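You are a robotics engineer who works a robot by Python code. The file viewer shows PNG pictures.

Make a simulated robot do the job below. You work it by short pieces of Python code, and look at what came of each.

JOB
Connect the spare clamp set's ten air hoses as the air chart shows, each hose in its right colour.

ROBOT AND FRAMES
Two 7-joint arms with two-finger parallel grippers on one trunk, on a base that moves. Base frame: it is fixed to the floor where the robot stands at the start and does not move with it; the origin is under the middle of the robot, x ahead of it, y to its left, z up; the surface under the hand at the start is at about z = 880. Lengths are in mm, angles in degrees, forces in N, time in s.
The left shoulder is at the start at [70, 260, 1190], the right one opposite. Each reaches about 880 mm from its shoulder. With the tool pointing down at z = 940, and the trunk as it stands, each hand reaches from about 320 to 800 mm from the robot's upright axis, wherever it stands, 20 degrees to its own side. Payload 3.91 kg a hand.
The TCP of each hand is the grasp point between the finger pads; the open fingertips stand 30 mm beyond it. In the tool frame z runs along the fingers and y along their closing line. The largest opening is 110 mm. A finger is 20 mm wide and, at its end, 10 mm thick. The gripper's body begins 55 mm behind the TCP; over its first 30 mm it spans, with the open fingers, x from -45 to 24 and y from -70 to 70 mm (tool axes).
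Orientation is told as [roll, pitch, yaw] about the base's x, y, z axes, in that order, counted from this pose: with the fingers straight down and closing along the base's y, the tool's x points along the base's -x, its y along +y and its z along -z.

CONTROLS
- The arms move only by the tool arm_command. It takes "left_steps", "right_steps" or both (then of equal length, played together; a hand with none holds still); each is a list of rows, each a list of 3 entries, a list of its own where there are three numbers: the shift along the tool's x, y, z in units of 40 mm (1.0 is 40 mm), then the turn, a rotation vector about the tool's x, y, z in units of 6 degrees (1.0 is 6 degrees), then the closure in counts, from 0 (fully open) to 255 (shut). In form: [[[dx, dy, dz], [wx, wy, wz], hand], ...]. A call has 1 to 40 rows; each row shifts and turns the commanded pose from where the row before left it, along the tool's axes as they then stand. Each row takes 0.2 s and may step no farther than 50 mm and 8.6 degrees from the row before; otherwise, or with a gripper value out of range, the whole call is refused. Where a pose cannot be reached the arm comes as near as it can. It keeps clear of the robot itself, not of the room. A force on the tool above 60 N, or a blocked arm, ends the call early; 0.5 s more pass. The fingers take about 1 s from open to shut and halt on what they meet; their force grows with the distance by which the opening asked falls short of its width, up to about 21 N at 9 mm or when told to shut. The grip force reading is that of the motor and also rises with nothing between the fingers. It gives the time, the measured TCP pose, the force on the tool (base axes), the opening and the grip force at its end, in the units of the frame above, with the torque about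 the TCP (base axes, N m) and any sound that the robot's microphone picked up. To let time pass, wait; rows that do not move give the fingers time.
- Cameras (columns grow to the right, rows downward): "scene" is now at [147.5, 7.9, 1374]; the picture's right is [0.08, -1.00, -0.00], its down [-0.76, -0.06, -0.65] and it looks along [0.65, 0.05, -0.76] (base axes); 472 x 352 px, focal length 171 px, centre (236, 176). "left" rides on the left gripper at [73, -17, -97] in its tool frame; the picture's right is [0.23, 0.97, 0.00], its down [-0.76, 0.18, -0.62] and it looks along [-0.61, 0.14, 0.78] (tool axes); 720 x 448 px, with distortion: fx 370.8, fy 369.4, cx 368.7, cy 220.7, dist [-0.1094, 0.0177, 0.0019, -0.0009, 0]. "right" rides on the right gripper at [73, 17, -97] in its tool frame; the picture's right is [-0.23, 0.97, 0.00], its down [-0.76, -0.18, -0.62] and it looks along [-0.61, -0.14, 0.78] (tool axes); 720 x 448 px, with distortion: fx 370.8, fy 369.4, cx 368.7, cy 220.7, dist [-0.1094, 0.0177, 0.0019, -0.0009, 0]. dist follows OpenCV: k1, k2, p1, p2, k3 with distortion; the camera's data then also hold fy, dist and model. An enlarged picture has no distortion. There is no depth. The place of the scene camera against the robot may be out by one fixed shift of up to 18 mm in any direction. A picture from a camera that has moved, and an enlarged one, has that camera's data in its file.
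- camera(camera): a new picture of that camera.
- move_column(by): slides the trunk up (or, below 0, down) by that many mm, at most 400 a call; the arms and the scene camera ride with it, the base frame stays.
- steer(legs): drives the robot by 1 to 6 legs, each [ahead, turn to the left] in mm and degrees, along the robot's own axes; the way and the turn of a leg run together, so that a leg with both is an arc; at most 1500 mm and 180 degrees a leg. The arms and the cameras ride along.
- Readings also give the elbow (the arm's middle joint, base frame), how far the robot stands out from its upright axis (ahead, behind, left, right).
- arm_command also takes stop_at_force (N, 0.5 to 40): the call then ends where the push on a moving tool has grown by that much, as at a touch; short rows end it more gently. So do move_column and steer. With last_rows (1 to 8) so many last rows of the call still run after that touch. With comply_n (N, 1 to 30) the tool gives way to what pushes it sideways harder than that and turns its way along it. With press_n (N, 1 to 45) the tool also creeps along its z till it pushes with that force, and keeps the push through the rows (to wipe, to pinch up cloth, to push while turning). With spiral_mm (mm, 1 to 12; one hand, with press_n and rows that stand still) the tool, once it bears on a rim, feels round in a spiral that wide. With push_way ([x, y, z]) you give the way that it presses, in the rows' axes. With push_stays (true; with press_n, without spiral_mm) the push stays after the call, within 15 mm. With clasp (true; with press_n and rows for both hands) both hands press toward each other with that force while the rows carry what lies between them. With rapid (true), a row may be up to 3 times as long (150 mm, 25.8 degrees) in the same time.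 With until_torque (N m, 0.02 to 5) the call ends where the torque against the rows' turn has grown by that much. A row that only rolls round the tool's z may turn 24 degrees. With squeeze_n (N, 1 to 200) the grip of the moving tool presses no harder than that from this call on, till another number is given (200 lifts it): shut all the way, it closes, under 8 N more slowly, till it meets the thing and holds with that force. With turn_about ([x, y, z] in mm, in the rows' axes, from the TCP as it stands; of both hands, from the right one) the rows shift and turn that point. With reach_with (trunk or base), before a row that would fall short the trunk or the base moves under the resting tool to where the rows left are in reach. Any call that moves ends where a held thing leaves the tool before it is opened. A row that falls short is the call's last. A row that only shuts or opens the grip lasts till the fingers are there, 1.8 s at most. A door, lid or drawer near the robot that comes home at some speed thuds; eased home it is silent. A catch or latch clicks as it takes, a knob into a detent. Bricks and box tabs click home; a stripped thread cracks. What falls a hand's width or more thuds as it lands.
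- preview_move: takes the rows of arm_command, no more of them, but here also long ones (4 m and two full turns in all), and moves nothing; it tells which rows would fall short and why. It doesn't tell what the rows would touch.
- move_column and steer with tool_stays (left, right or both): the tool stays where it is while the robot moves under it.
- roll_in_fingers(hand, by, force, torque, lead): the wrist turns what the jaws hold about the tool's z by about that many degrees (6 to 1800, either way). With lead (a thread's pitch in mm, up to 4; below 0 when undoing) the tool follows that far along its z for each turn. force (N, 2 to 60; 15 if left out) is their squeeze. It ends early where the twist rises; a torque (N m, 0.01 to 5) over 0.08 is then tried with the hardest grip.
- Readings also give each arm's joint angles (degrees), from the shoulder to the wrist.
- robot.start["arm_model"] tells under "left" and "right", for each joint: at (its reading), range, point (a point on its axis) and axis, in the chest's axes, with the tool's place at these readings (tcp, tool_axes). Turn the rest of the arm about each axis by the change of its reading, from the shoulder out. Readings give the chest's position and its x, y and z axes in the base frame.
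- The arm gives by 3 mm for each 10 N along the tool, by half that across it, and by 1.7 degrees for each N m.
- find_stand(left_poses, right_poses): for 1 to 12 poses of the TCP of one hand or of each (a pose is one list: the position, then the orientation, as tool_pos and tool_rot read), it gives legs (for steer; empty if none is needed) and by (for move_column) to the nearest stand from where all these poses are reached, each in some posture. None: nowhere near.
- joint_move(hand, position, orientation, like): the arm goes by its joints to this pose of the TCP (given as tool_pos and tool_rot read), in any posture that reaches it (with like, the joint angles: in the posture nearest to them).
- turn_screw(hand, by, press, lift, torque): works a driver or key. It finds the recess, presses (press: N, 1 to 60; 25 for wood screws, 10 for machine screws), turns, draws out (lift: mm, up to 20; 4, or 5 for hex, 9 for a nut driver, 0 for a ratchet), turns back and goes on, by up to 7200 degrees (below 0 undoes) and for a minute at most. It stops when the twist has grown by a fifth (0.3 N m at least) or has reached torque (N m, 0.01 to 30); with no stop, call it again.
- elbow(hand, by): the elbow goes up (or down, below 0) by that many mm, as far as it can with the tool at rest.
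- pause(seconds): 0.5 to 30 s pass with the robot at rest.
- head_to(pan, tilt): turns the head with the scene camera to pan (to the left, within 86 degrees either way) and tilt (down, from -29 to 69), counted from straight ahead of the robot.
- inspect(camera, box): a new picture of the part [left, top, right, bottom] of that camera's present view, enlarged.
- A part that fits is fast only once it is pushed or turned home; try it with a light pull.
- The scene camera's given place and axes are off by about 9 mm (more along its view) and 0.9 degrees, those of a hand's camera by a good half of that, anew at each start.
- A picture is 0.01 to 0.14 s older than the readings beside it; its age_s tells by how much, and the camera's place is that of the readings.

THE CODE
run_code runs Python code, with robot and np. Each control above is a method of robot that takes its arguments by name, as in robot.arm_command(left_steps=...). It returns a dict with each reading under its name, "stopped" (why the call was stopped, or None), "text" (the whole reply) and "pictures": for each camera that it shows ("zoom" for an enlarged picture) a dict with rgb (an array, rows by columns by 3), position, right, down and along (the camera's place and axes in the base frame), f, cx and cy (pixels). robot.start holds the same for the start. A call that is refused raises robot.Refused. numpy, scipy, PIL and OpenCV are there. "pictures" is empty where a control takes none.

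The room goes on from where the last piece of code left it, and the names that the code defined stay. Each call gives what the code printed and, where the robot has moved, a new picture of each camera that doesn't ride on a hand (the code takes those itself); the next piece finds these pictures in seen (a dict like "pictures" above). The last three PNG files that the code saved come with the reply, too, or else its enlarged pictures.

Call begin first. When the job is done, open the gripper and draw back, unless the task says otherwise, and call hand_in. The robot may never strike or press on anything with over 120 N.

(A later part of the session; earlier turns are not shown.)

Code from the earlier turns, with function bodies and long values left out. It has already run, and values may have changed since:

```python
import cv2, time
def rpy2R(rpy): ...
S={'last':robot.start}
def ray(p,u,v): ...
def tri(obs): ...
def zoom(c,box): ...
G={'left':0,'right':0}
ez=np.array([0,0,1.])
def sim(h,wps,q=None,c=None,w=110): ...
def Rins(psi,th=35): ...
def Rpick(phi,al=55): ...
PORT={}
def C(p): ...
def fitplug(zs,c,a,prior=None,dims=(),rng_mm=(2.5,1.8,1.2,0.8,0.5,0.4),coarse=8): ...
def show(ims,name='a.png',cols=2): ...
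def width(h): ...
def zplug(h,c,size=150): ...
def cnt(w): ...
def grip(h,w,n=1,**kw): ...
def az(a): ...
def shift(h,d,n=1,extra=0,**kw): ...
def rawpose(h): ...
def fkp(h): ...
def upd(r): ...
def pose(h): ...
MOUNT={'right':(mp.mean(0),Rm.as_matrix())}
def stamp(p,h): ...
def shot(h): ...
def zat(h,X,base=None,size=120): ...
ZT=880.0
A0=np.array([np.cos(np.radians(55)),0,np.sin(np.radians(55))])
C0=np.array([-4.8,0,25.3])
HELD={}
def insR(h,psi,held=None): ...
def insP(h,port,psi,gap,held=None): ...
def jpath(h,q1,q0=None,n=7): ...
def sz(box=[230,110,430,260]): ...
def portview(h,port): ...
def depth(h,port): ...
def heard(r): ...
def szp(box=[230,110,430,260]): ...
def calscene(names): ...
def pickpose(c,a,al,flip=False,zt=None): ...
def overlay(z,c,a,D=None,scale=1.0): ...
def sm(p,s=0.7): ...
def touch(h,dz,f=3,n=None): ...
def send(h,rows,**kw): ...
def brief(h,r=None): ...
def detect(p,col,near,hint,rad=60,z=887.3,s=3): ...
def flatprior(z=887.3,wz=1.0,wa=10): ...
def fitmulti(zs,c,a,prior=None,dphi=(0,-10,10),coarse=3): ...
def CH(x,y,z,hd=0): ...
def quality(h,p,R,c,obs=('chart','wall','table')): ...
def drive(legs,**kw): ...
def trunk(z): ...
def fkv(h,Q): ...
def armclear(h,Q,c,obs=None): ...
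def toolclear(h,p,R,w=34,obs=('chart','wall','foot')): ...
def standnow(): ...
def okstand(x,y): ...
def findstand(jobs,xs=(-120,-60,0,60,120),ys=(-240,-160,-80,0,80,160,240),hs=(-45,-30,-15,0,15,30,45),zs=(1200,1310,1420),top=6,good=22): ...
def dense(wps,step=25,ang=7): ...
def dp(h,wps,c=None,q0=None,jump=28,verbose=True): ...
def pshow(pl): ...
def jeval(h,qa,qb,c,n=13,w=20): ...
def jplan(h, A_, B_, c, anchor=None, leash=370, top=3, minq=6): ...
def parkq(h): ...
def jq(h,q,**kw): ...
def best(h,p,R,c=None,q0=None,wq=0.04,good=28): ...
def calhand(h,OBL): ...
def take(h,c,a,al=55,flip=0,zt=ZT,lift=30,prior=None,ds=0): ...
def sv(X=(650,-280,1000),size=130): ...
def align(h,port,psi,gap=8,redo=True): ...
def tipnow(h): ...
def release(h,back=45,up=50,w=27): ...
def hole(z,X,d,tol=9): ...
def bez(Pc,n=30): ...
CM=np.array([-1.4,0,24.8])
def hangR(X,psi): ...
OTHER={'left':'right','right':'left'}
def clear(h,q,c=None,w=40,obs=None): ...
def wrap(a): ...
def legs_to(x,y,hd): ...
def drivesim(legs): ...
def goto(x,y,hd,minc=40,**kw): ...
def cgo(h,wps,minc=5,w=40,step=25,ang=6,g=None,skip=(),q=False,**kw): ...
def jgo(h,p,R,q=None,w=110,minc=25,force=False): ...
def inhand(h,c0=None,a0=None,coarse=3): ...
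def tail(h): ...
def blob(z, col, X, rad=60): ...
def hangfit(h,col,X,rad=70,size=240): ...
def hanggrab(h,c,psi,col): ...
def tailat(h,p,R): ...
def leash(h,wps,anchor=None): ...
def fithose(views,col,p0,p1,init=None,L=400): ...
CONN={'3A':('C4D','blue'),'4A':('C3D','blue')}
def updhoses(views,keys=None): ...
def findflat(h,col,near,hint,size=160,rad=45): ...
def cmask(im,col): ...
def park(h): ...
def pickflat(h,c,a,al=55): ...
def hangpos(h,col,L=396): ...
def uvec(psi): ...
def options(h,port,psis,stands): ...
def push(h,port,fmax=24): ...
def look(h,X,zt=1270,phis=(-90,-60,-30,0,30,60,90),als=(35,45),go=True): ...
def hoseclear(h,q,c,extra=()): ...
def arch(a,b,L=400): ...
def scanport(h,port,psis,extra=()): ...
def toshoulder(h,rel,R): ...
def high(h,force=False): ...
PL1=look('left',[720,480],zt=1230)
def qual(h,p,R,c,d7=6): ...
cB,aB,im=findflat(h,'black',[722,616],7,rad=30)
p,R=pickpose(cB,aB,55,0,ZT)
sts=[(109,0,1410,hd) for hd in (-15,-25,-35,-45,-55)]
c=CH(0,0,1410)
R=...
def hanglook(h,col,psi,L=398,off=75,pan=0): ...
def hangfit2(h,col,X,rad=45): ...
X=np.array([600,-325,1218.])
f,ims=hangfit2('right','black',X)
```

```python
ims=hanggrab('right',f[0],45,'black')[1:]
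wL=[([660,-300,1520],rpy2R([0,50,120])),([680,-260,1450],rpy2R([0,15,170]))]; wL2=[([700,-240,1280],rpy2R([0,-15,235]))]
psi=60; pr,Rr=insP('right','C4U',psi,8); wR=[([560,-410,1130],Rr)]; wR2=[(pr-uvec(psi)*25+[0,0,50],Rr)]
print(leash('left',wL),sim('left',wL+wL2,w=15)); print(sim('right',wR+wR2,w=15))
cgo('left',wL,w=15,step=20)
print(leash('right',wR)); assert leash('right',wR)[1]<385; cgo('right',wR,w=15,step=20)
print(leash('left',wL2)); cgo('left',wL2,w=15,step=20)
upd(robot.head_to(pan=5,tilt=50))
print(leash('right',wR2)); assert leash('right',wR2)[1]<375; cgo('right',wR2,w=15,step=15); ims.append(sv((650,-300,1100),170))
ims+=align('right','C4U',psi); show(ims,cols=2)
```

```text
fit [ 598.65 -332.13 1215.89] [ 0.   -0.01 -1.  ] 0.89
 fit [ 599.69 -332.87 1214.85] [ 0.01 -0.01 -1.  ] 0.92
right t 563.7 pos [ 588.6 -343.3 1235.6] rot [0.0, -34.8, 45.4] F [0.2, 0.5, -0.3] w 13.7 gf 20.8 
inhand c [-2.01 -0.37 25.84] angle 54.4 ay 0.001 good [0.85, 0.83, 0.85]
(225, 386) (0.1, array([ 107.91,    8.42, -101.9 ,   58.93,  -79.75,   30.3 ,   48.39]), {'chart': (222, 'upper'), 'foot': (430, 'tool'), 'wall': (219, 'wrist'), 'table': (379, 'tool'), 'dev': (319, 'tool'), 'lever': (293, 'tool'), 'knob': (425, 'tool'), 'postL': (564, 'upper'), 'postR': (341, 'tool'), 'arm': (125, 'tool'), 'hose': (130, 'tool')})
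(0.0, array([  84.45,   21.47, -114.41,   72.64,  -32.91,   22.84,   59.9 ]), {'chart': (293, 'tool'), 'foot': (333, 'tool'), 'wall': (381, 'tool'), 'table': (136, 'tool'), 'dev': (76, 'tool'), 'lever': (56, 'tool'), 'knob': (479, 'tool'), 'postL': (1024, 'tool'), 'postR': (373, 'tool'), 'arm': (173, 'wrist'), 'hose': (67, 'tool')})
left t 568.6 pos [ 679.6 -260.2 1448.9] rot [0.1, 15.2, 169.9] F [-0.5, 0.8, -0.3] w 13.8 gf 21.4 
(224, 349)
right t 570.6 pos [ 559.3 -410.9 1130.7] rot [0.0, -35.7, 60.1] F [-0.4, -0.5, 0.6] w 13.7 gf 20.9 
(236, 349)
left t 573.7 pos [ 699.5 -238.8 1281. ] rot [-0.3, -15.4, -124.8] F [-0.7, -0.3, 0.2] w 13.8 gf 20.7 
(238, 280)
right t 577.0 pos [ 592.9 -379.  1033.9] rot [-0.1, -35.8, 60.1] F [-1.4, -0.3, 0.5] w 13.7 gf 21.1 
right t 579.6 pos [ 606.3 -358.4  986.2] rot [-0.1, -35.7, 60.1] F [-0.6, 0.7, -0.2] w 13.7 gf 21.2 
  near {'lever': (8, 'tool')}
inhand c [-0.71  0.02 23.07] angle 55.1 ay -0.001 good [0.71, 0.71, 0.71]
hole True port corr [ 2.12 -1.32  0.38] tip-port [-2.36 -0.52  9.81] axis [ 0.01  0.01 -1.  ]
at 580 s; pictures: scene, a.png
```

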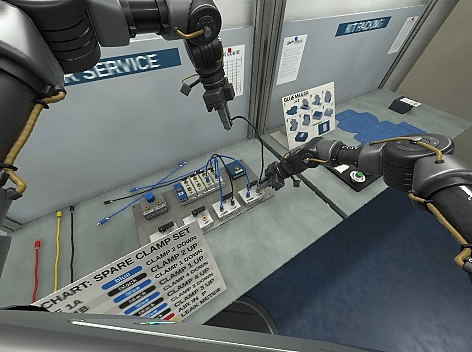

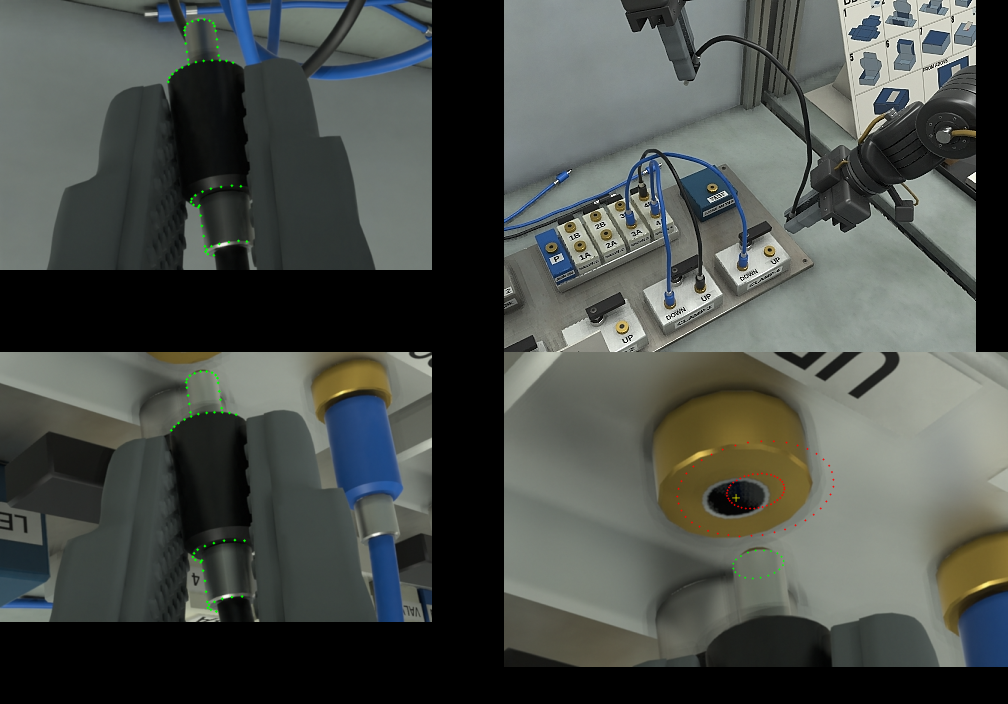

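```python
_inhand=inhand
def inhand(h,c0=None,a0=None,coarse=3,keep=0.6):
    c0=C0 if c0 is None else c0; a0=A0 if a0 is None else a0
    im=_inhand(h,c0,a0,coarse); ct,at=HELD[h]; v=ct-MOUNT[h][0]; v/=np.linalg.norm(v)
    ct=ct+v*((c0-ct)@v)*keep; at=at*(1-keep*.7)+a0*keep*.7; at[1]=0; at/=np.linalg.norm(at); HELD[h]=(ct,at); return im
HELD['right']=(np.array([-1.7,-0.3,25.3]),A0)
ims=align('right','C4U',psi)
ok=push('right','C4U'); print(ok)
z,im2,tip=portview('right','C4U'); ims=[sm(z,.6)]
if ok:
    release('right',back=55,up=30); cgo('right',[([520,-470,1130],None)],w=30); park('right'); ims.append(sv((700,-250,1100),150))
show(ims,cols=3)
```

```text
right t 580.1 pos [ 605.7 -358.4  986.1] rot [0.4, -34.8, 59.7] F [0.6, 0.2, 0.8] w 13.7 gf 21.0 
  near {'lever': (9, 'tool')}
inhand c [-1.67 -0.28 25.22] angle 54.9 ay 0.001 good [0.72, 0.63, 0.73]
hole True port corr [ 2.03 -1.81 -0.24] tip-port [-2.26  1.12  8.81] axis [-0.01 -0.   -1.  ]
entered [-0.   1.1 -7. ] [1.6, 1.0, 2.7] False
   ['heard: snap']
snap True [ -1.3   1.2 -13.6] [-0.1, 0.0, 9.4]
   ['heard: pop']
pull [0.6, -0.4, 0.7] depth -2.6
False
at 594 s; pictures: scene, a.png
```

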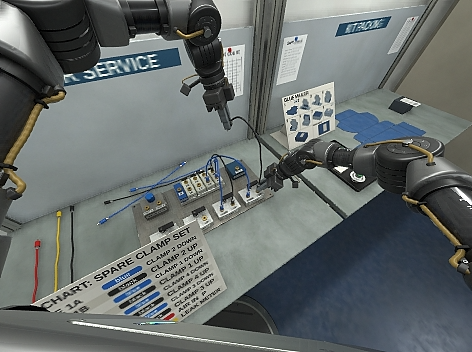

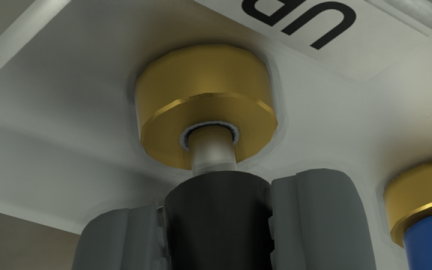

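```python
h='right'; X=S['X']; log=[]
r=shift(h,[0,0,-3],n=3,stop_at_force=6)
for i in range(14):
    r=shift(h,[0,0,-1.2],extra=2); F=r[h+'_wrist_force']; print(np.round(tipnow(h)-X,1),F,heard(r))
    if F[2]>19: break
z,im2,tip=portview(h,'C4U'); show([sm(z,.7)])
```

```text
[-0.6  1.1 -6.6] [2.6, 0.1, 4.4] []
[-0.9  1.2 -8.1] [1.1, -0.6, 6.4] []
[-0.3  1.  -7.7] [0.7, -0.2, 6.5] []
[-0.1  0.8 -8.1] [2.3, -0.5, 8.7] []
[ 0.2  1.2 -8.7] [-0.3, 0.0, 9.9] []
[ 0.2  0.7 -9.3] [0.9, 0.2, 12.0] []
[ -0.5   1.3 -12. ] [1.3, 0.4, 9.1] []
   ['heard: snap']
[  0.4   0.7 -12.5] [0.9, -0.3, 8.9] ['heard: snap']
[ -0.1   1.6 -13.1] [2.0, 0.0, 10.5] []
[ -0.5   0.4 -14.2] [1.8, -0.2, 13.1] []
[ -0.2   0.6 -13.8] [0.5, -1.0, 15.5] []
[  0.4   1.4 -13.6] [-0.5, 1.2, 17.8] []
[  1.5   1.  -13.5] [-0.5, -0.9, 21.8] []
at 604 s; pictures: scene, a.png
```

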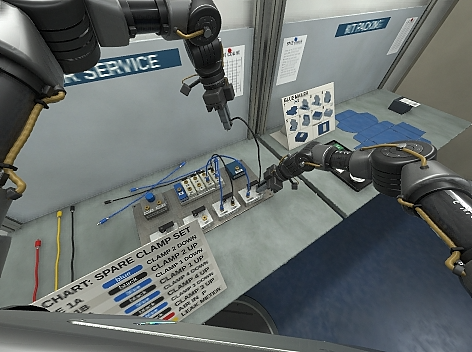

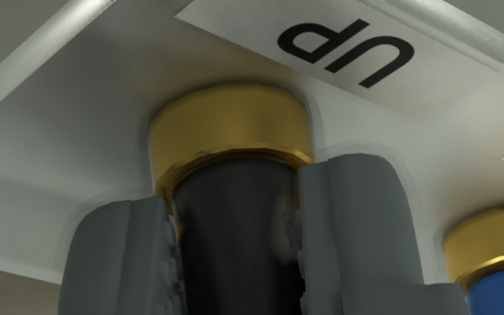

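```python
def pulltest(h,X,lim=-2.8):
    for i in range(30):
        F=S['last'][h+'_wrist_force']; r=shift(h,[0,0,1.5 if F[2]>3 else 0.6],extra=3); F=r[h+'_wrist_force']
        if F[2]<lim or heard(r): break
    dz=(tipnow(h)-X)[2]; print('pull',F,'depth',round(dz,1)); ok=F[2]<lim and not heard(r)
    for i in range(10):
        r=shift(h,[0,0,-1.5],extra=2); F=r[h+'_wrist_force']
        if F[2]>9: break
    print('pressed',F,round((tipnow(h)-X)[2],1)); shift(h,[0,0,-0.0+min(F[2],14)*0.33],extra=1)
    return ok
def push(h,port,fmax=22):
    X=S['X']; d=X-tipnow(h); gap=-d[2]; d[2]=0
    if np.linalg.norm(d)>0.3: shift(h,d,extra=1)
    shift(h,[0,0,-(gap-2.5)],n=2,stop_at_force=5)
    r=shift(h,[0,0,-9.5],n=8,stop_at_force=6); dz=(tipnow(h)-X)[2]; print('entered',np.round(tipnow(h)-X,1),r[h+'_wrist_force'],bool(r['stopped']))
    if dz>-3.5:
        p,R=pose(h); r=send(h,[[[0,0,0],[0,0,0],G[h]]]*3,press_n=6,spiral_mm=3,push_way=[float(x) for x in R.T@-ez])
        print('spiral',np.round(tipnow(h)-X,1),r[h+'_wrist_force'],r['text'].split('\n')[-1][:200]); dz=(tipnow(h)-X)[2]
        if dz>-3.5: shift(h,[0,0,6],n=2,extra=1); print('ON RIM'); return False
    snap=bool(heard(r))
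    for i in range(16):
        r=shift(h,[0,0,-1.5],extra=2); F=r[h+'_wrist_force']; snap=snap or bool(heard(r))
        if F[2]>fmax or np.hypot(F[0],F[1])>15 or (snap and F[2]>14.5): break
    print('snap',snap,np.round(tipnow(h)-X,1),r[h+'_wrist_force'])
    if not snap: shift(h,[0,0,3],extra=1); return False
    return pulltest(h,X)
ok=pulltest('right',X); print(ok); brief('right')
z,im2,tip=portview('right','C4U'); ims=[sm(z,.6)]
if ok:
    release('right',back=55,up=30); cgo('right',[([520,-470,1130],None)],w=30); park('right'); ims.append(sv((700,-250,1100),150))
show(ims,cols=3)
```

```text
pull [0.0, 0.0, -2.9] depth -13.3
pressed [1.1, -1.4, 13.6] -13.4
True
right t 621.9 pos [ 608.2 -358.8  964.3] rot [0.1, -34.9, 60.0] F [1.5, -0.8, 3.6] w 13.7 gf 20.6 
right t 628.8 pos [ 585.6 -395.5 1051.9] rot [0.0, -34.9, 59.9] F [-0.2, 0.7, -0.4] w 26.8 gf 0.0 
right t 630.7 pos [ 520.4 -470.6 1128.3] rot [0.1, -35.0, 60.0] F [0.0, 0.0, 0.7] w 26.8 gf 0.0 
right t 634.0 pos [ 245.4 -788.2 1248.1] rot [3.2, 44.6, 160.8] F [0.1, -0.6, 0.0] w 26.8 gf 0.0 
 q [ 59.5  91.6 -53.7 100.  -50.9  -0.4 -90.3]
at 634 s; pictures: scene, a.png
```

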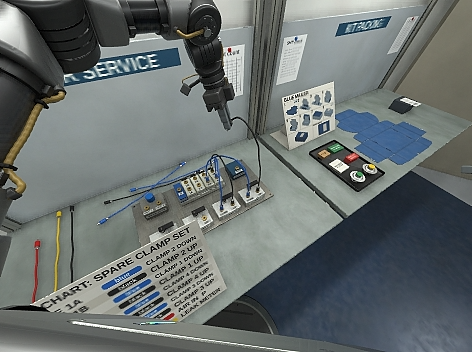

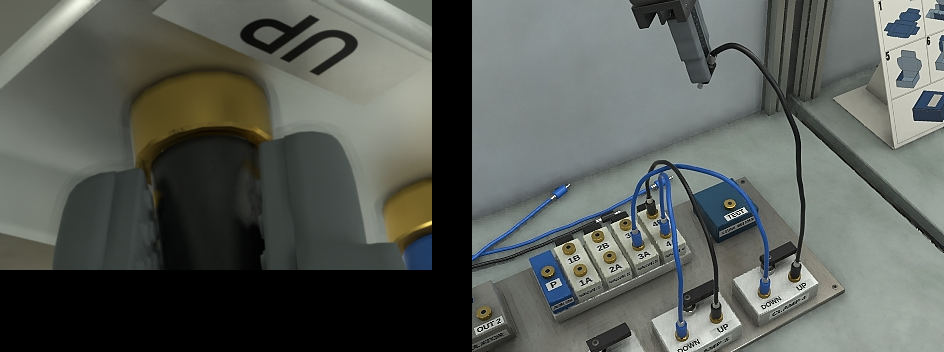

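```python
goto(109,0,-35,tool_stays='left'); h='left'; upd(robot.head_to(pan=20,tilt=52))
psi=-115; pl_,Rl=insP(h,'3B',psi,8); u=uvec(psi)
w2=[([770,-175,1215],Rl),([815,-125,1120],Rl),(pl_-u*20+[0,0,45],Rl)]; print(leash(h,w2,PORT['C4U']+ez*34),sim(h,w2+[(pl_,Rl)],w=15))
ims=[]
for w in w2:
    cgo(h,[w],w=15,step=12,stop_at_force=4); ims.append(sv((720,-220,1060),130))
show(ims,cols=3)
```

```text
[[0.0, -5.0]] {}
base [109.7, 0.2, -35.2] 
[ 108.2    -0.5  1407.2   -34.97]
(300, 333) (0.1, array([  78.8 ,   35.1 , -110.86,   57.03,  -38.44,   33.94,   43.7 ]), {'chart': (157, 'upper'), 'foot': (264, 'tool'), 'wall': (66, 'wrist'), 'table': (103, 'tool'), 'dev': (43, 'tool'), 'lever': (139, 'tool'), 'knob': (111, 'tool'), 'postL': (443, 'upper'), 'postR': (345, 'tool'), 'arm': (390, 'upper'), 'hose': (28, 'tool')})
left t 645.1 pos [ 770.1 -174.  1214.3] rot [0.5, -34.9, -115.3] F [0.5, -0.2, -0.8] w 13.8 gf 20.7 
left t 650.3 pos [ 814.6 -124.9 1119.2] rot [-0.3, -34.9, -114.8] F [-0.2, 0.1, 0.2] w 13.8 gf 21.3 
left t 653.8 pos [ 811.9 -112.1 1046. ] rot [-0.3, -34.9, -114.8] F [0.7, -0.3, -0.4] w 13.8 gf 20.4
at 654 s; pictures: scene, a.png
```

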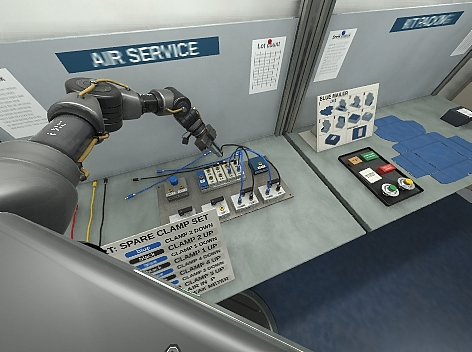

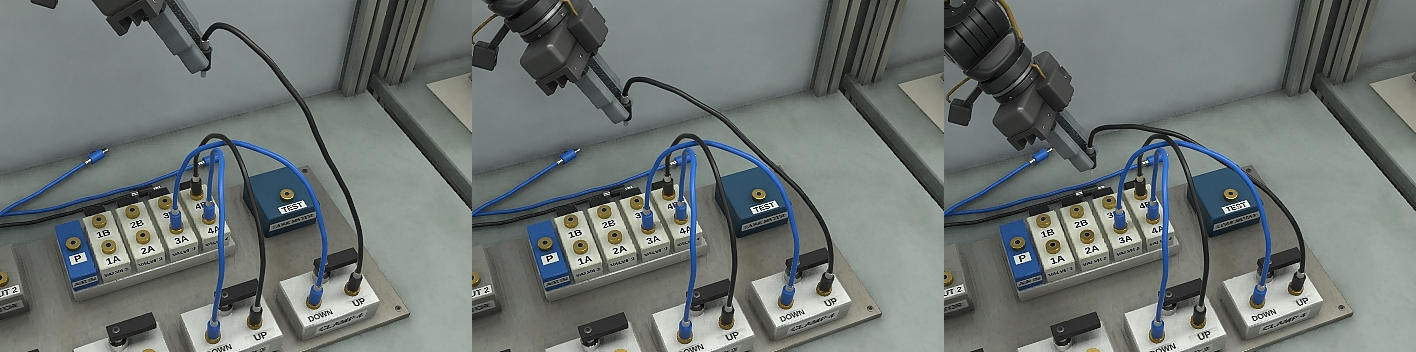

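```python
def insert(h,port,psi,back=45,up=70):
    ims=align(h,port,psi)
    p,R=pose(h); ax=R@HELD[h][1]
    if np.hypot(ax[0],ax[1])>0.035: ims=align(h,port,psi)
    ok=push(h,port); print('OK' if ok else 'FAILED')
    z,im2,tip=portview(h,port); ims=[sm(ims[1],.8),sm(z,.56)]
    if ok: release(h,back=back,up=up)
    return ok,ims
ok,ims=insert(h,'3B',psi); ims.append(sv((720,-220,1030),120)); show(ims,cols=3)
```

```text
left t 656.1 pos [ 801.3 -127.5 1002.6] rot [0.4, -35.3, -115.3] F [-0.1, -0.6, 0.1] w 13.8 gf 21.7 
  near {'hose': (28, 'tool')}
inhand c [-4.53 -0.25 25.35] angle 53.0 ay 0.0 good [0.91, 0.89, 0.91]
hole True port corr [ 2.71 -0.43 -0.64] tip-port [-3.29  1.35  9.23] axis [ 0.01  0.01 -1.  ]
entered [-2.5 -0.6 -3.5] [-1.2, -0.9, 4.3] False
   ['heard: snap']
snap True [ -0.5  -0.3 -12. ] [-0.5, -0.7, 16.1]
pull [0.4, -4.2, -3.4] depth -11.5
pressed [-0.3, -2.0, 9.8] -11.0
OK
left t 685.8 pos [ 820.6  -92.6 1102. ] rot [0.4, -35.1, -115.1] F [1.0, -0.2, -0.1] w 27.3 gf 0.0
at 686 s; pictures: scene, a.png
```

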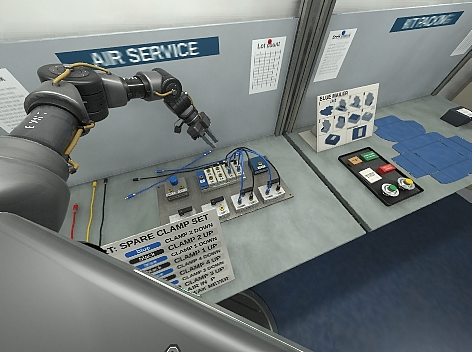

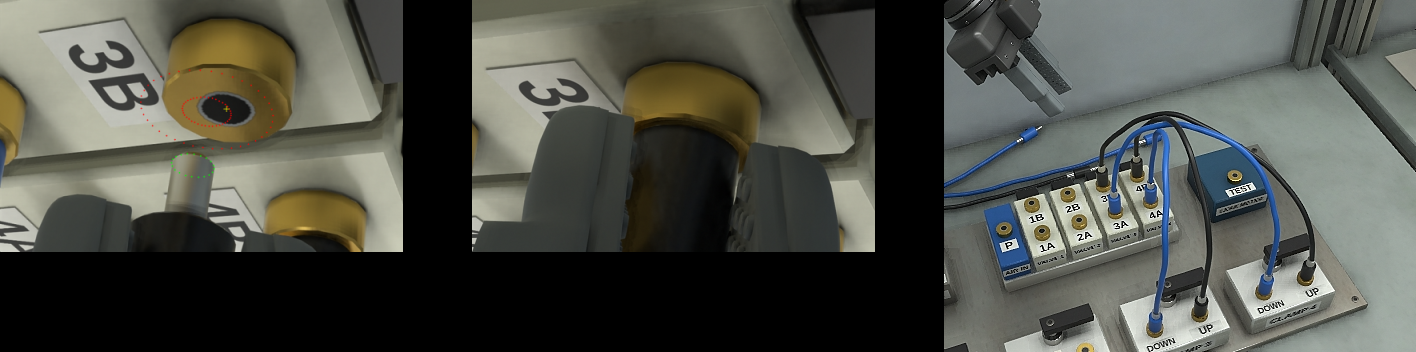

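```python
cgo('left',[([800,-60,1250],Rins(-115,25))],w=30)
PT=look('left',[740,-150]); zs=zat('scene',np.array([700,-200,1010.]),shot('scene'),size=130)
CONN['3B']=('C4U','black'); ims=updhoses([PT,zs]); show([sm(ims[0],.8),ims[1]])
cB3,aB3=detect(PL1,'blue',[768,322],110); print(cB3,az(aB3)); pk=pickpose(cB3,aB3,55,0,ZT)
print(toolclear('right',*pk,obs=('wall','knob','dev','chart')))
o=findstand([('right',[pk]),('right',[(pk[0]+ez*150,pk[1])])],hs=(0,15,30,45,60,75),top=10,good=28)
for k in o[:6]:
    c=CH(*k[1]); Q,s=qual('right',*pk,c); print(k[1],np.round(Q[s.argmax()]),round(hoseclear('right',Q[s.argmax()],c)))
```

```text
left t 687.9 pos [ 801.1  -61.2 1250.8] rot [-0.4, -25.1, -114.8] F [0.3, -0.1, 0.0] w 27.3 gf 0.2 
left t 691.6 pos [ 748.9 -167.1 1269.3] rot [-0.2, 44.9, 119.6] F [-0.4, 0.2, -1.0] w 110.2 gf 0.1 
 q [ 117.4   44.  -121.   113.2  -38.2  -16.7  -50.3]
3A 125 apex [ 691. -234. 1119.]
4A 145 apex [ 677. -183. 1149.]
4B 23 apex [ 688. -206. 1126.]
3B 73 apex [ 705. -257. 1101.]
[771.6 322.3 887.3] 112.55780694516397
11.470903891373098
16.2 (120, 0, 1310, 45) [19. 44.]
15.7 (120, 0, 1310, 60) [19. 34.]
15.7 (120, 0, 1420, 60) [19. 40.]
15.5 (120, 80, 1420, 45) [19. 44.]
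15.5 (120, 80, 1310, 45) [19. 44.]
15.5 (120, -80, 1200, 45) [19. 42.]
15.4 (60, 0, 1310, 60) [19. 37.]
15.3 (120, 0, 1310, 75) [19. 21.]
15.3 (120, 0, 1420, 75) [19. 21.]
15.1 (120, 80, 1310, 60) [19. 27.]
(120, 0, 1310, 45) [  69.   35. -102.   54.  -16.   37. -122.] 64
(120, 0, 1310, 60) [  71.   59. -117.   73.    5.   30. -110.] 92
(120, 0, 1420, 60) [  49.   47.  -95.   48.   -1.   40. -122.] 122
(120, 80, 1420, 45) [  55.   34.  -97.   39.  -14.   46. -134.] 136
(120, 80, 1310, 45) [  58.   46.  -77.   64.  -37.   31. -140.] 59
(120, -80, 1200, 45) [  77.   28.  -87.   48.  -39.   33. -128.] 11
at 692 s; pictures: scene, a.png
```

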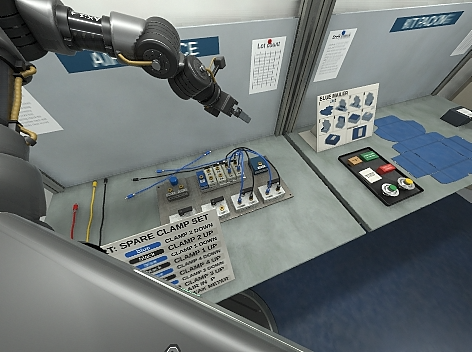

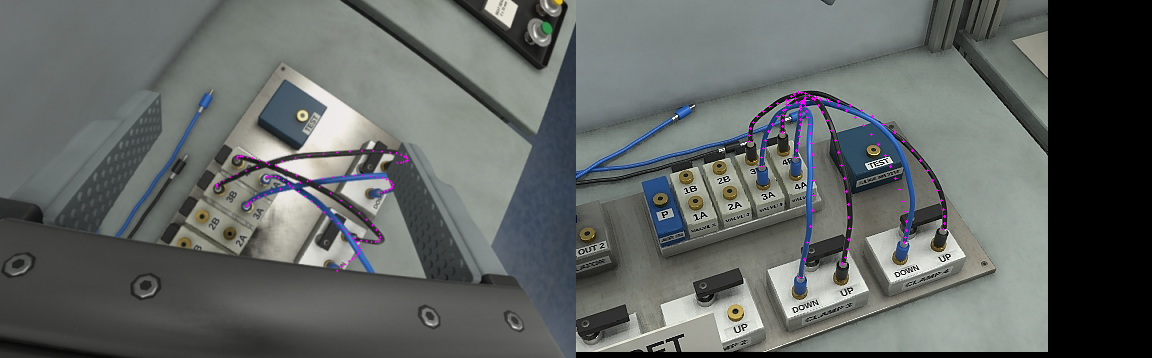

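```python
_cm2=cmask
def cmask(im,col):
    if col=='blue':
        im=im.astype(float); r,g,b=im[...,0],im[...,1],im[...,2]; return (b>r*1.5+8)&(b>g*1.5)
    return _cm2(im,col)
updhoses([PT,zs],['3A','4A'])
park('left'); high('right'); goto(110,0,58)
h='right'; p,R=pk; grip(h,34); jgo(h,p+[0,0,200],R,w=34); print(sim(h,[(p+[0,0,70],R),(p,R)],w=34))
cgo(h,[(p+[0,0,90],R)])
cB,aB,im=findflat(h,'blue',cB3,112,rad=30); upd(robot.head_to(pan=-35,tilt=45)); show([im,sv((800,200,950),150)])
```

```text
3A 151 apex [ 685. -237. 1124.]
4A 171 apex [ 671. -182. 1152.]
Traceback (most recent call last):
  File "code107", line 8, in <module>
    park('left'); high('right'); goto(110,0,58)
    ~~~~^^^^^^^^
  File "code80", line 6, in park
    jq(h,PARK,w=width(h))
    ~~^^^^^^^^^^^^^^^^^^^
  File "code49", line 6, in jq
    cp,cR=chest(); p_,R_=A[h].fk(q); return jgo(h,cR@p_+cp,cR@R_,q=np.array(q,float),**kw)
                                            ~~~^^^^^^^^^^^^^^^^^^^^^^^^^^^^^^^^^^^^^^^^^^^
  File "code65", line 16, in jgo
    if min(v[0] for v in c.values())<minc and not force: raise Exception('clearance %s'%c)
                                                         ^^^^^^^^^^^^^^^^^^^^^^^^^^^^^^^^^
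Exception: clearance {'chart': (178, 'upper'), 'foot': (395, 'tool'), 'wall': (8, 'tool'), 'table': (307, 'tool'), 'dev': (256, 'tool'), 'lever': (277, 'tool'), 'knob': (237, 'tool'), 'postL': (288, 'fore'), 'postR': (413, 'tool'), 'arm': (390, 'upper'), 'hose': (92, 'tool')}
at 692 s; pictures: none, as the robot has not moved
```

```python
high('left'); high('right'); goto(110,0,58); park('left')
h='right'; p,R=pk; grip(h,34); jgo(h,p+[0,0,200],R,w=34); print(sim(h,[(p+[0,0,70],R),(p,R)],w=34))
cgo(h,[(p+[0,0,90],R)])
cB,aB,im=findflat(h,'blue',cB3,112,rad=30); upd(robot.head_to(pan=-25,tilt=45)); show([im,sv((800,200,950),150)])
```

```text
left t 693.3 pos [ 699.9  -97.2 1368.8] rot [-0.1, 50.0, 104.8] F [0.7, 0.5, -1.2] w 110.2 gf 0.1 
 q [117.1  62.6 -96.3 124.2 -51.9  -1.1 -62.5]
right t 696.0 pos [ 402.8 -523.8 1369.9] rot [-0.1, 50.0, -175.2] F [0.5, 0.6, -1.0] w 26.8 gf 0.1 
 q [ 120.1   62.3 -100.6  123.8  -49.8   -0.7  -62.2]
[[0.0, 93.0]] {}
base [108.1, -0.7, 59.4] 
[ 108.5    -0.7  1411.1    59.26]
left t 704.0 pos [-159.   752.8 1252. ] rot [-2.6, 44.7, -131.0] F [0.2, -0.6, 0.9] w 110.2 gf 0.1 
 q [ 80.9  91.7 -75.9  99.8 -50.1  -0.2 -90.8]
right t 706.6 pos [ 778.5  306.  1105.9] rot [-0.1, 55.2, -67.4] F [0.0, -0.6, -0.2] w 33.6 gf 0.1 
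 q [  81.4   64.6 -111.9   80.9  -10.5   29.6 -111.9]
(0.1, array([  52.05,   44.06, -106.11,   42.66,   10.05,   42.62, -111.88]), {'chart': (112, 'upper'), 'foot': (227, 'tool'), 'wall': (65, 'wrist'), 'table': (9, 'tool'), 'dev': (11, 'tool'), 'lever': (158, 'tool'), 'knob': (25, 'wrist'), 'postL': (324, 'tool'), 'postR': (448, 'upper'), 'arm': (390, 'upper'), 'hose': (128, 'upper')})
right t 708.0 pos [777.2 306.3 995.2] rot [0.1, 55.0, -67.4] F [-0.5, 0.9, 0.4] w 33.6 gf 0.0 
plug [770.8  322.04 888.17] 111.5 0.88
at 709 s; pictures: scene, a.png
```

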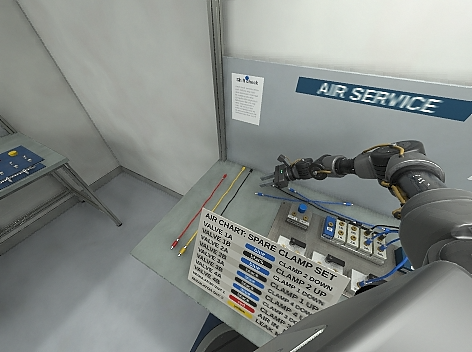

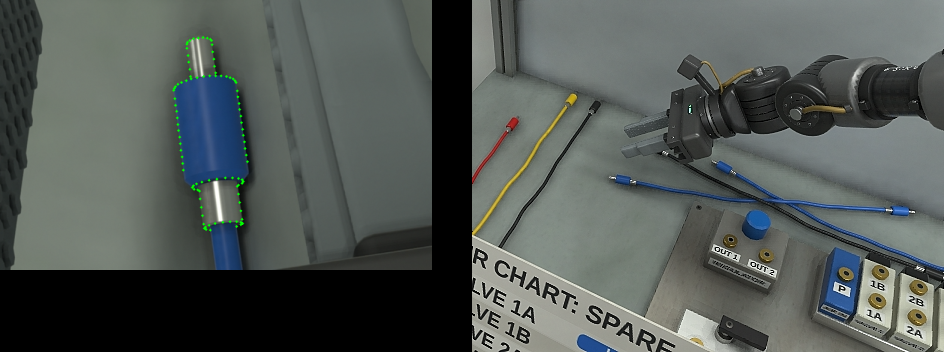

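```python
ims=pickflat(h,cB,aB)
wH=[([800,270,1100],Rpick(112,55)),([810,230,1380],Rpick(110,65)),([700,300,1640],Rpick(112,75))]
print(sim(h,wH,w=15)); cgo(h,wH[:1],w=15,step=15); ims.append(sv((850,100,950),150)); show(ims,cols=3)
sts=[(110,0,z,hd) for z in (1410,) for hd in (0,15,30,45,60)]+[(60,-160,1410,15),(60,-160,1410,30),(100,-100,1410,30)]
options('right','C1D',(95,105,115,125),sts); options('right','C1U',(95,105,115,125),sts)
```

```text
right t 712.5 pos [778.3 304.6 929.5] rot [-0.1, 54.9, -68.5] F [0.5, -0.2, -0.2] w 33.6 gf 0.1 
[770.99 321.58 887.37] 111.8 0.8
 touch True [777.3 305.4 905.2] plan z 905.7
right t 716.1 pos [777.2 305.9 905.7] rot [0.0, 54.9, -68.5] F [0.1, -0.5, 1.7] w 13.6 gf 20.8 
inhand c [-4.81 -0.17 26.14] angle 54.6 ay 0.012 good [0.87, 0.87, 0.87]
(0.0, array([131.09,  63.8 , -86.49,  87.1 , -49.93,  36.68, -82.34]), {'chart': (144, 'upper'), 'foot': (243, 'tool'), 'wall': (46, 'tool'), 'table': (67, 'tool'), 'dev': (42, 'tool'), 'lever': (160, 'tool'), 'knob': (51, 'tool'), 'postL': (335, 'tool'), 'postR': (365, 'upper'), 'arm': (390, 'upper'), 'hose': (132, 'upper')})
right t 720.0 pos [ 800.9  270.  1098.4] rot [-0.2, 55.3, -68.3] F [-0.2, 0.3, 0.1] w 13.6 gf 20.8 
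[110, 0, 1410, 0] 95:q28/33 h61 c42 w333 | 105:q29/31 h57 c64 w321 | 115:q26/29 h62 c79 w306 | 125:q21/25 h72 c89 w286
[110, 0, 1410, 15] 95:q28/30 h34 c42 w331 | 105:q42/35 h34 c64 w316 | 115:q43/35 h41 c79 w298 | 125:q36/38 h56 c89 w283
[110, 0, 1410, 30] 95:q28/17 h24 c42 w304 | 105:q35/18 h12 c64 w305 | 115:q39/25 h20 c79 w286 | 125:q43/27 h35 c89 w269
[110, 0, 1410, 45] 95:q22/6 h14 c42 w320 | 105:q24/-1 h12 c64 w283 | 115:q27/-1 h22 c79 w271 | 125:q31/-1 h38 c89 w255
[110, 0, 1410, 60] 95:-- | 105:q17/-1 h36 c64 w238 | 115:-- | 125:q4/-1 h85 c89 w192
[60, -160, 1410, 15] 95:q24/27 h65 c42 w333 | 105:q22/26 h67 c61 w321 | 115:q17/23 h78 c74 w310 | 125:q12/19 h95 c71 w290
[60, -160, 1410, 30] 95:q28/38 h54 c42 w333 | 105:q42/41 h38 c64 w319 | 115:q42/42 h46 c79 w304 | 125:q39/37 h54 c89 w286
[100, -100, 1410, 30] 95:q28/31 h24 c42 w307 | 105:q42/35 h16 c64 w307 | 115:q45/37 h26 c79 w291 | 125:q42/41 h43 c89 w276
[110, 0, 1410, 0] 95:q31/40 h42 c47 w333 | 105:q36/36 h39 c67 w321 | 115:q33/35 h35 c80 w308 | 125:q29/32 h41 c90 w287
[110, 0, 1410, 15] 95:q31/26 h27 c47 w333 | 105:q41/31 h22 c67 w320 | 115:q39/35 h17 c80 w298 | 125:q41/36 h28 c90 w281
[110, 0, 1410, 30] 95:q28/-1 h11 c46 w329 | 105:q32/6 h1 c67 w308 | 115:q36/22 h2 c80 w288 | 125:q38/26 h12 c90 w270
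[110, 0, 1410, 45] 95:q19/4 h8 c46 w299 | 105:q22/7 h2 c67 w306 | 115:q26/-1 h5 c80 w285 | 125:q29/-1 h18 c90 w265
[110, 0, 1410, 60] 95:-- | 105:q16/2 h16 c67 w239 | 115:-- | 125:--
[60, -160, 1410, 15] 95:q31/35 h46 c47 w333 | 105:q31/34 h33 c67 w321 | 115:q27/32 h37 c80 w310 | 125:q22/28 h49 c90 w290
[60, -160, 1410, 30] 95:q31/39 h28 c47 w333 | 105:q45/38 h18 c67 w319 | 115:q41/41 h22 c80 w303 | 125:q43/39 h27 c90 w285
[100, -100, 1410, 30] 95:q31/25 h16 c47 w300 | 105:q42/28 h6 c67 w309 | 115:q42/33 h12 c80 w292 | 125:q40/34 h13 c90 w272
at 720 s; pictures: scene, a.png
```

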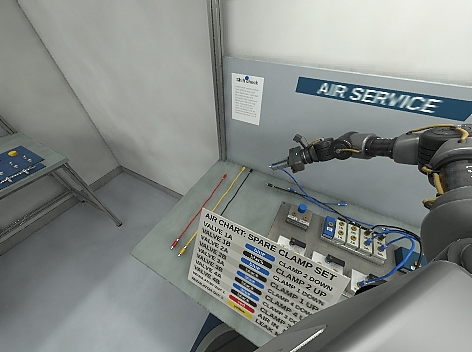

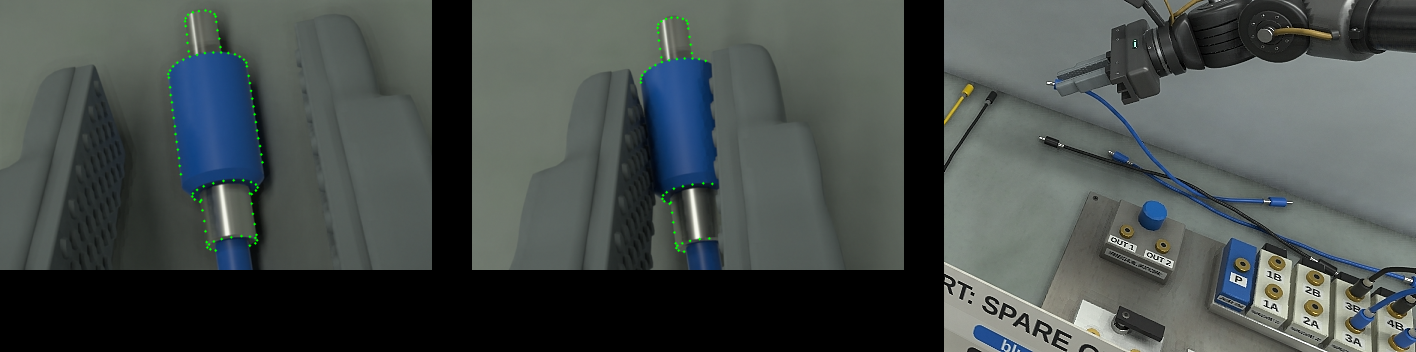

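```python
sc=shot('scene'); a_=zat('scene',np.array([885,120,900.]),sc,size=50); b_=zat('scene',np.array([870,80,900.]),sc,size=100)
z=stamp(zoom('scene',[0,0,472,352]),'scene')
im=PL1['rgb'][20:130,470:620]; show([a_['rgb'],b_['rgb'],cv2.resize(im,None,fx=3,fy=3,interpolation=cv2.INTER_CUBIC)],cols=3)
```

```text
at 720 s; pictures: a.png
```

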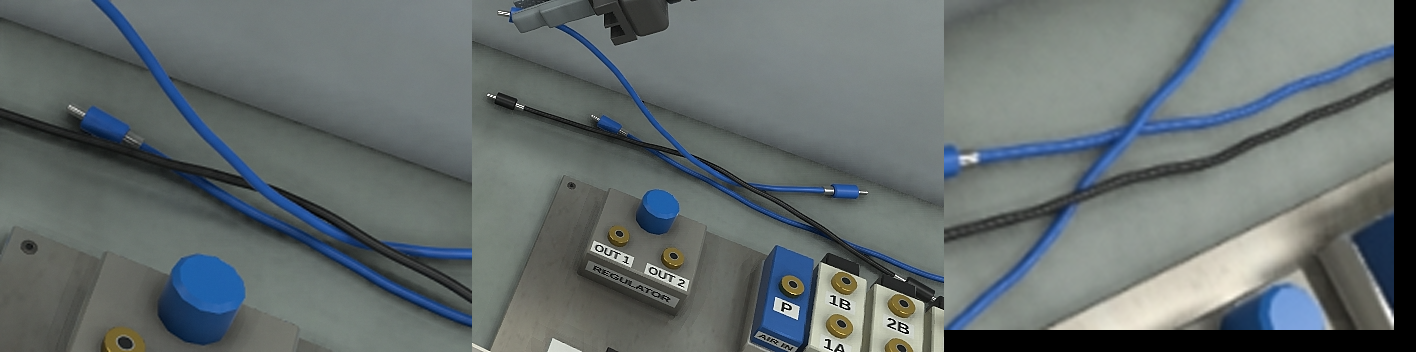

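```python
wP=[([770,360,1020],Rpick(112,55)),([740,450,1010],Rpick(112,55)),([700,540,1010],Rpick(112,55))]
print(sim(h,wP,w=15)); ims=[]
for w in wP:
    cgo(h,[w],w=15,step=8); ims.append(sv((850,170,920),130))
show(ims,cols=3)
```

```text
(0.1, array([  69.12,   22.47, -105.89,   33.49,   -7.69,   34.53, -105.85]), {'chart': (122, 'upper'), 'foot': (221, 'tool'), 'wall': (55, 'tool'), 'table': (113, 'tool'), 'dev': (123, 'tool'), 'lever': (198, 'tool'), 'knob': (122, 'tool'), 'postL': (162, 'tool'), 'postR': (437, 'upper'), 'arm': (390, 'upper'), 'hose': (167, 'upper')})
right t 723.6 pos [ 769.1  360.4 1019.7] rot [0.0, 54.8, -68.1] F [-0.3, -0.6, 0.4] w 13.6 gf 21.3 
right t 726.7 pos [ 739.7  449.2 1010.4] rot [0.0, 54.8, -68.3] F [0.0, 0.1, -1.0] w 13.6 gf 20.8 
right t 729.9 pos [ 698.7  540.1 1011.4] rot [-0.3, 55.4, -67.8] F [-0.7, 0.0, -0.9] w 13.6 gf 20.7
at 730 s; pictures: scene, a.png
```

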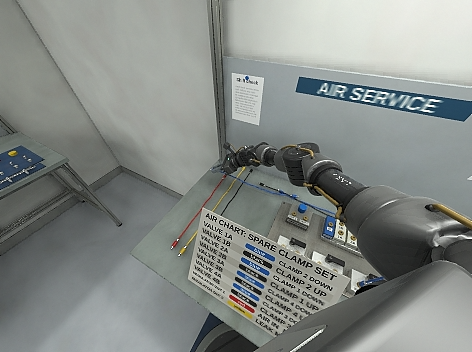

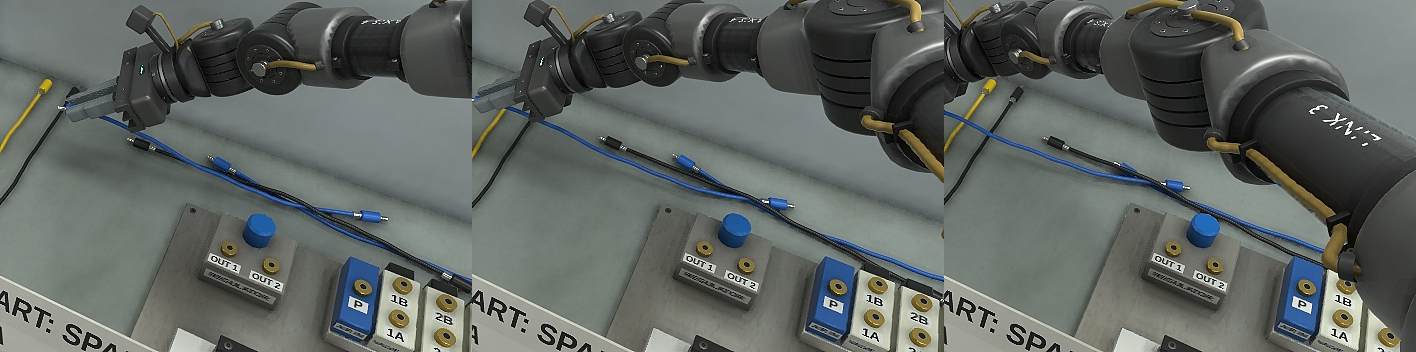

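```python
wP=[([665,575,1005],Rpick(115,55)),([625,610,1000],Rpick(118,55))]
print(sim(h,wP,w=15)); ims=[]
for w in wP:
    cgo(h,[w],w=15,step=6); ims.append(sv((860,200,900),80)); 
show(ims,cols=3)
```

```text
(12.7, array([  65.65,    2.52, -115.65,    5.92,    0.17,   45.73,  -96.1 ]), {'chart': (55, 'upper'), 'foot': (198, 'tool'), 'wall': (140, 'wrist'), 'table': (108, 'tool'), 'dev': (241, 'fore'), 'lever': (229, 'upper'), 'knob': (248, 'fore'), 'postL': (160, 'tool'), 'postR': (712, 'upper'), 'arm': (390, 'upper'), 'hose': (294, 'upper')})
right t 733.5 pos [ 664.5  575.3 1004.5] rot [0.6, 54.8, -64.6] F [0.9, -0.6, 0.2] w 13.6 gf 21.0 
Traceback (most recent call last):
  File "code112", line 5, in <module>
    cgo(h,[w],w=15,step=6); ims.append(sv((860,200,900),80));
    ~~~^^^^^^^^^^^^^^^^^^^
  File "code65", line 4, in cgo
    if e>2 or min(v[0] for k,v in c.items() if k not in skip)<minc: raise Exception(f'bad path {e} {np.round(qq)} {c}')
                                                                    ^^^^^^^^^^^^^^^^^^^^^^^^^^^^^^^^^^^^^^^^^^^^^^^^^^^
Exception: bad path 15.1 [  67.    5. -115.   13.    0.   44.  -96.] {'chart': (74, 'upper'), 'foot': (199, 'tool'), 'wall': (161, 'wrist'), 'table': (109, 'tool'), 'dev': (249, 'fore'), 'lever': (237, 'upper'), 'knob': (257, 'fore'), 'postL': (174, 'tool'), 'postR': (713, 'upper'), 'arm': (390, 'upper'), 'hose': (295, 'upper')}
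at 734 s; pictures: scene, 1077_zoom.png
```

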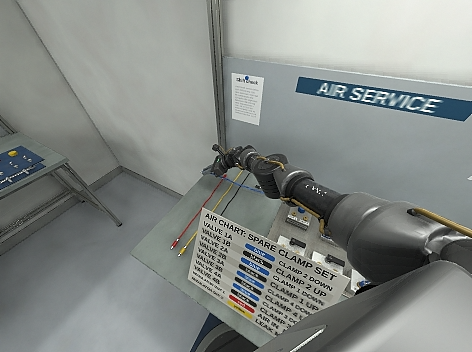

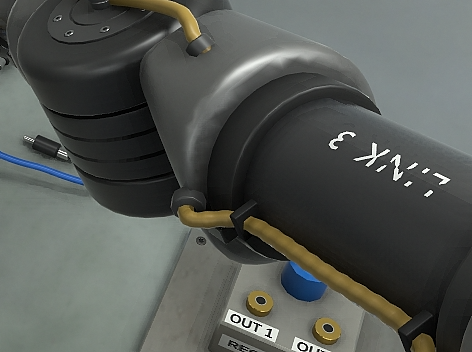

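```python
wP=[([650,570,1130],Rpick(115,55))]
print(sim(h,wP,w=15)); cgo(h,wP,w=15,step=8)
show([sv((840,230,900),90),sv((800,300,950),170)])
```

```text
(0.1, array([  79.7 ,   27.68,  -96.22,   54.77,  -24.63,   22.12, -108.15]), {'chart': (122, 'upper'), 'foot': (222, 'tool'), 'wall': (145, 'wrist'), 'table': (133, 'tool'), 'dev': (269, 'fore'), 'lever': (255, 'upper'), 'knob': (264, 'fore'), 'postL': (164, 'tool'), 'postR': (669, 'upper'), 'arm': (390, 'upper'), 'hose': (275, 'upper')})
right t 737.2 pos [ 652.   570.8 1130. ] rot [-0.2, 54.7, -65.3] F [-0.1, -0.7, -0.1] w 13.6 gf 20.9
at 737 s; pictures: scene, a.png
```

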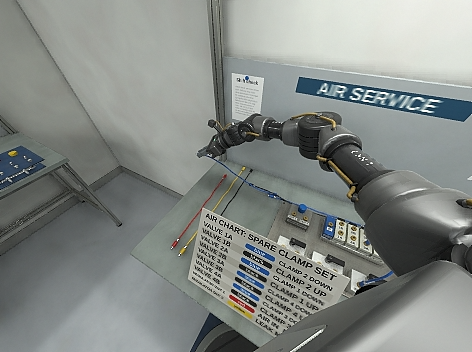

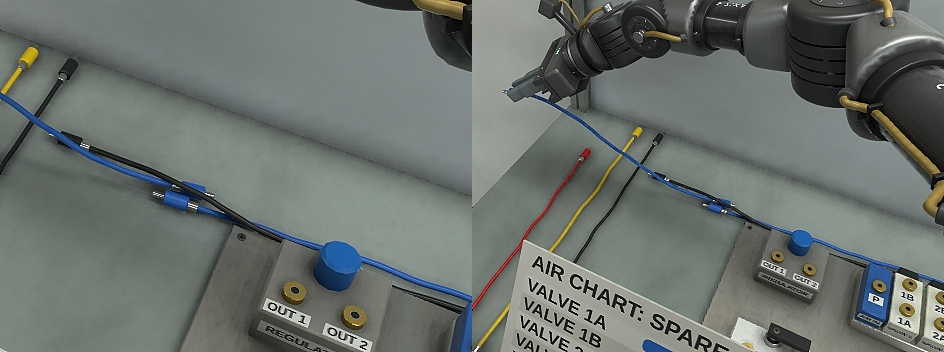

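```python
wP=[([590,590,1150],Rpick(118,55)),([530,590,1180],Rpick(120,55))]
print(sim(h,wP,w=15)); ims=[]
for w in wP:
    cgo(h,[w],w=15,step=6); ims.append(sv((820,290,900),90))
show(ims)
```

```text
(0.0, array([ 86.02,  24.28, -99.45,  71.33, -24.05,  10.99, -97.7 ]), {'chart': (136, 'tool'), 'foot': (291, 'tool'), 'wall': (179, 'wrist'), 'table': (243, 'tool'), 'dev': (352, 'fore'), 'lever': (332, 'upper'), 'knob': (325, 'upper'), 'postL': (194, 'tool'), 'postR': (674, 'upper'), 'arm': (390, 'upper'), 'hose': (285, 'upper')})
right t 740.4 pos [ 590.2  589.9 1149.9] rot [-0.3, 55.2, -62.1] F [-0.1, -0.6, -0.2] w 13.6 gf 20.8 
right t 743.2 pos [ 529.8  588.5 1180.9] rot [0.6, 55.2, -59.5] F [0.7, 0.4, 0.1] w 13.6 gf 21.3
at 743 s; pictures: scene, a.png
```

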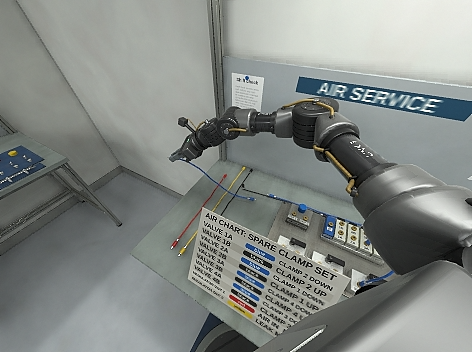

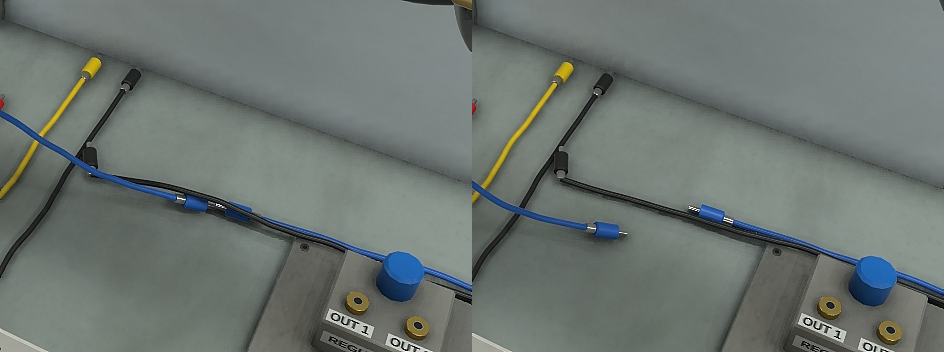

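```python
wH=[([600,480,1400],Rpick(118,65)),([560,480,1640],Rpick(119,75))]
cgo(h,wH,w=15,step=15)
cgo(h,[toshoulder(h,[620,80,230],Rpick(60,75))],w=15,step=15)
goto(110,0,12); upd(robot.head_to(pan=0,tilt=40)); upd(robot.pause(seconds=6))
f,ims=hanglook('left','blue',12-75); show(ims)
```

```text
right t 750.8 pos [ 560.2  481.5 1640.1] rot [-1.8, 74.7, -62.8] F [0.5, 0.0, -0.2] w 13.6 gf 21.0 
right t 754.4 pos [ 357.9  573.9 1641.6] rot [1.7, 75.3, -58.9] F [0.0, 0.3, -1.1] w 13.6 gf 21.2 
[[0.0, -47.0]] {}
base [108.4, 0.8, 12.4] 
[ 109.7     0.2  1411.6    12.26]
guess [ 676.32  142.08 1224.49] seen [ 677.53  153.21 1224.49]
left t 769.2 pos [ 620.8  264.1 1259.3] rot [-0.1, -34.9, -62.9] F [0.0, 0.0, 0.0] w 70.1 gf 0.1 
 q [ 99.9  41.1 -91.8 105.  -57.4  13.7  85.2]
fit [ 679.11  149.08 1222.65] [-0.02  0.03 -1.  ] 0.88
at 771 s; pictures: scene, a.png
```

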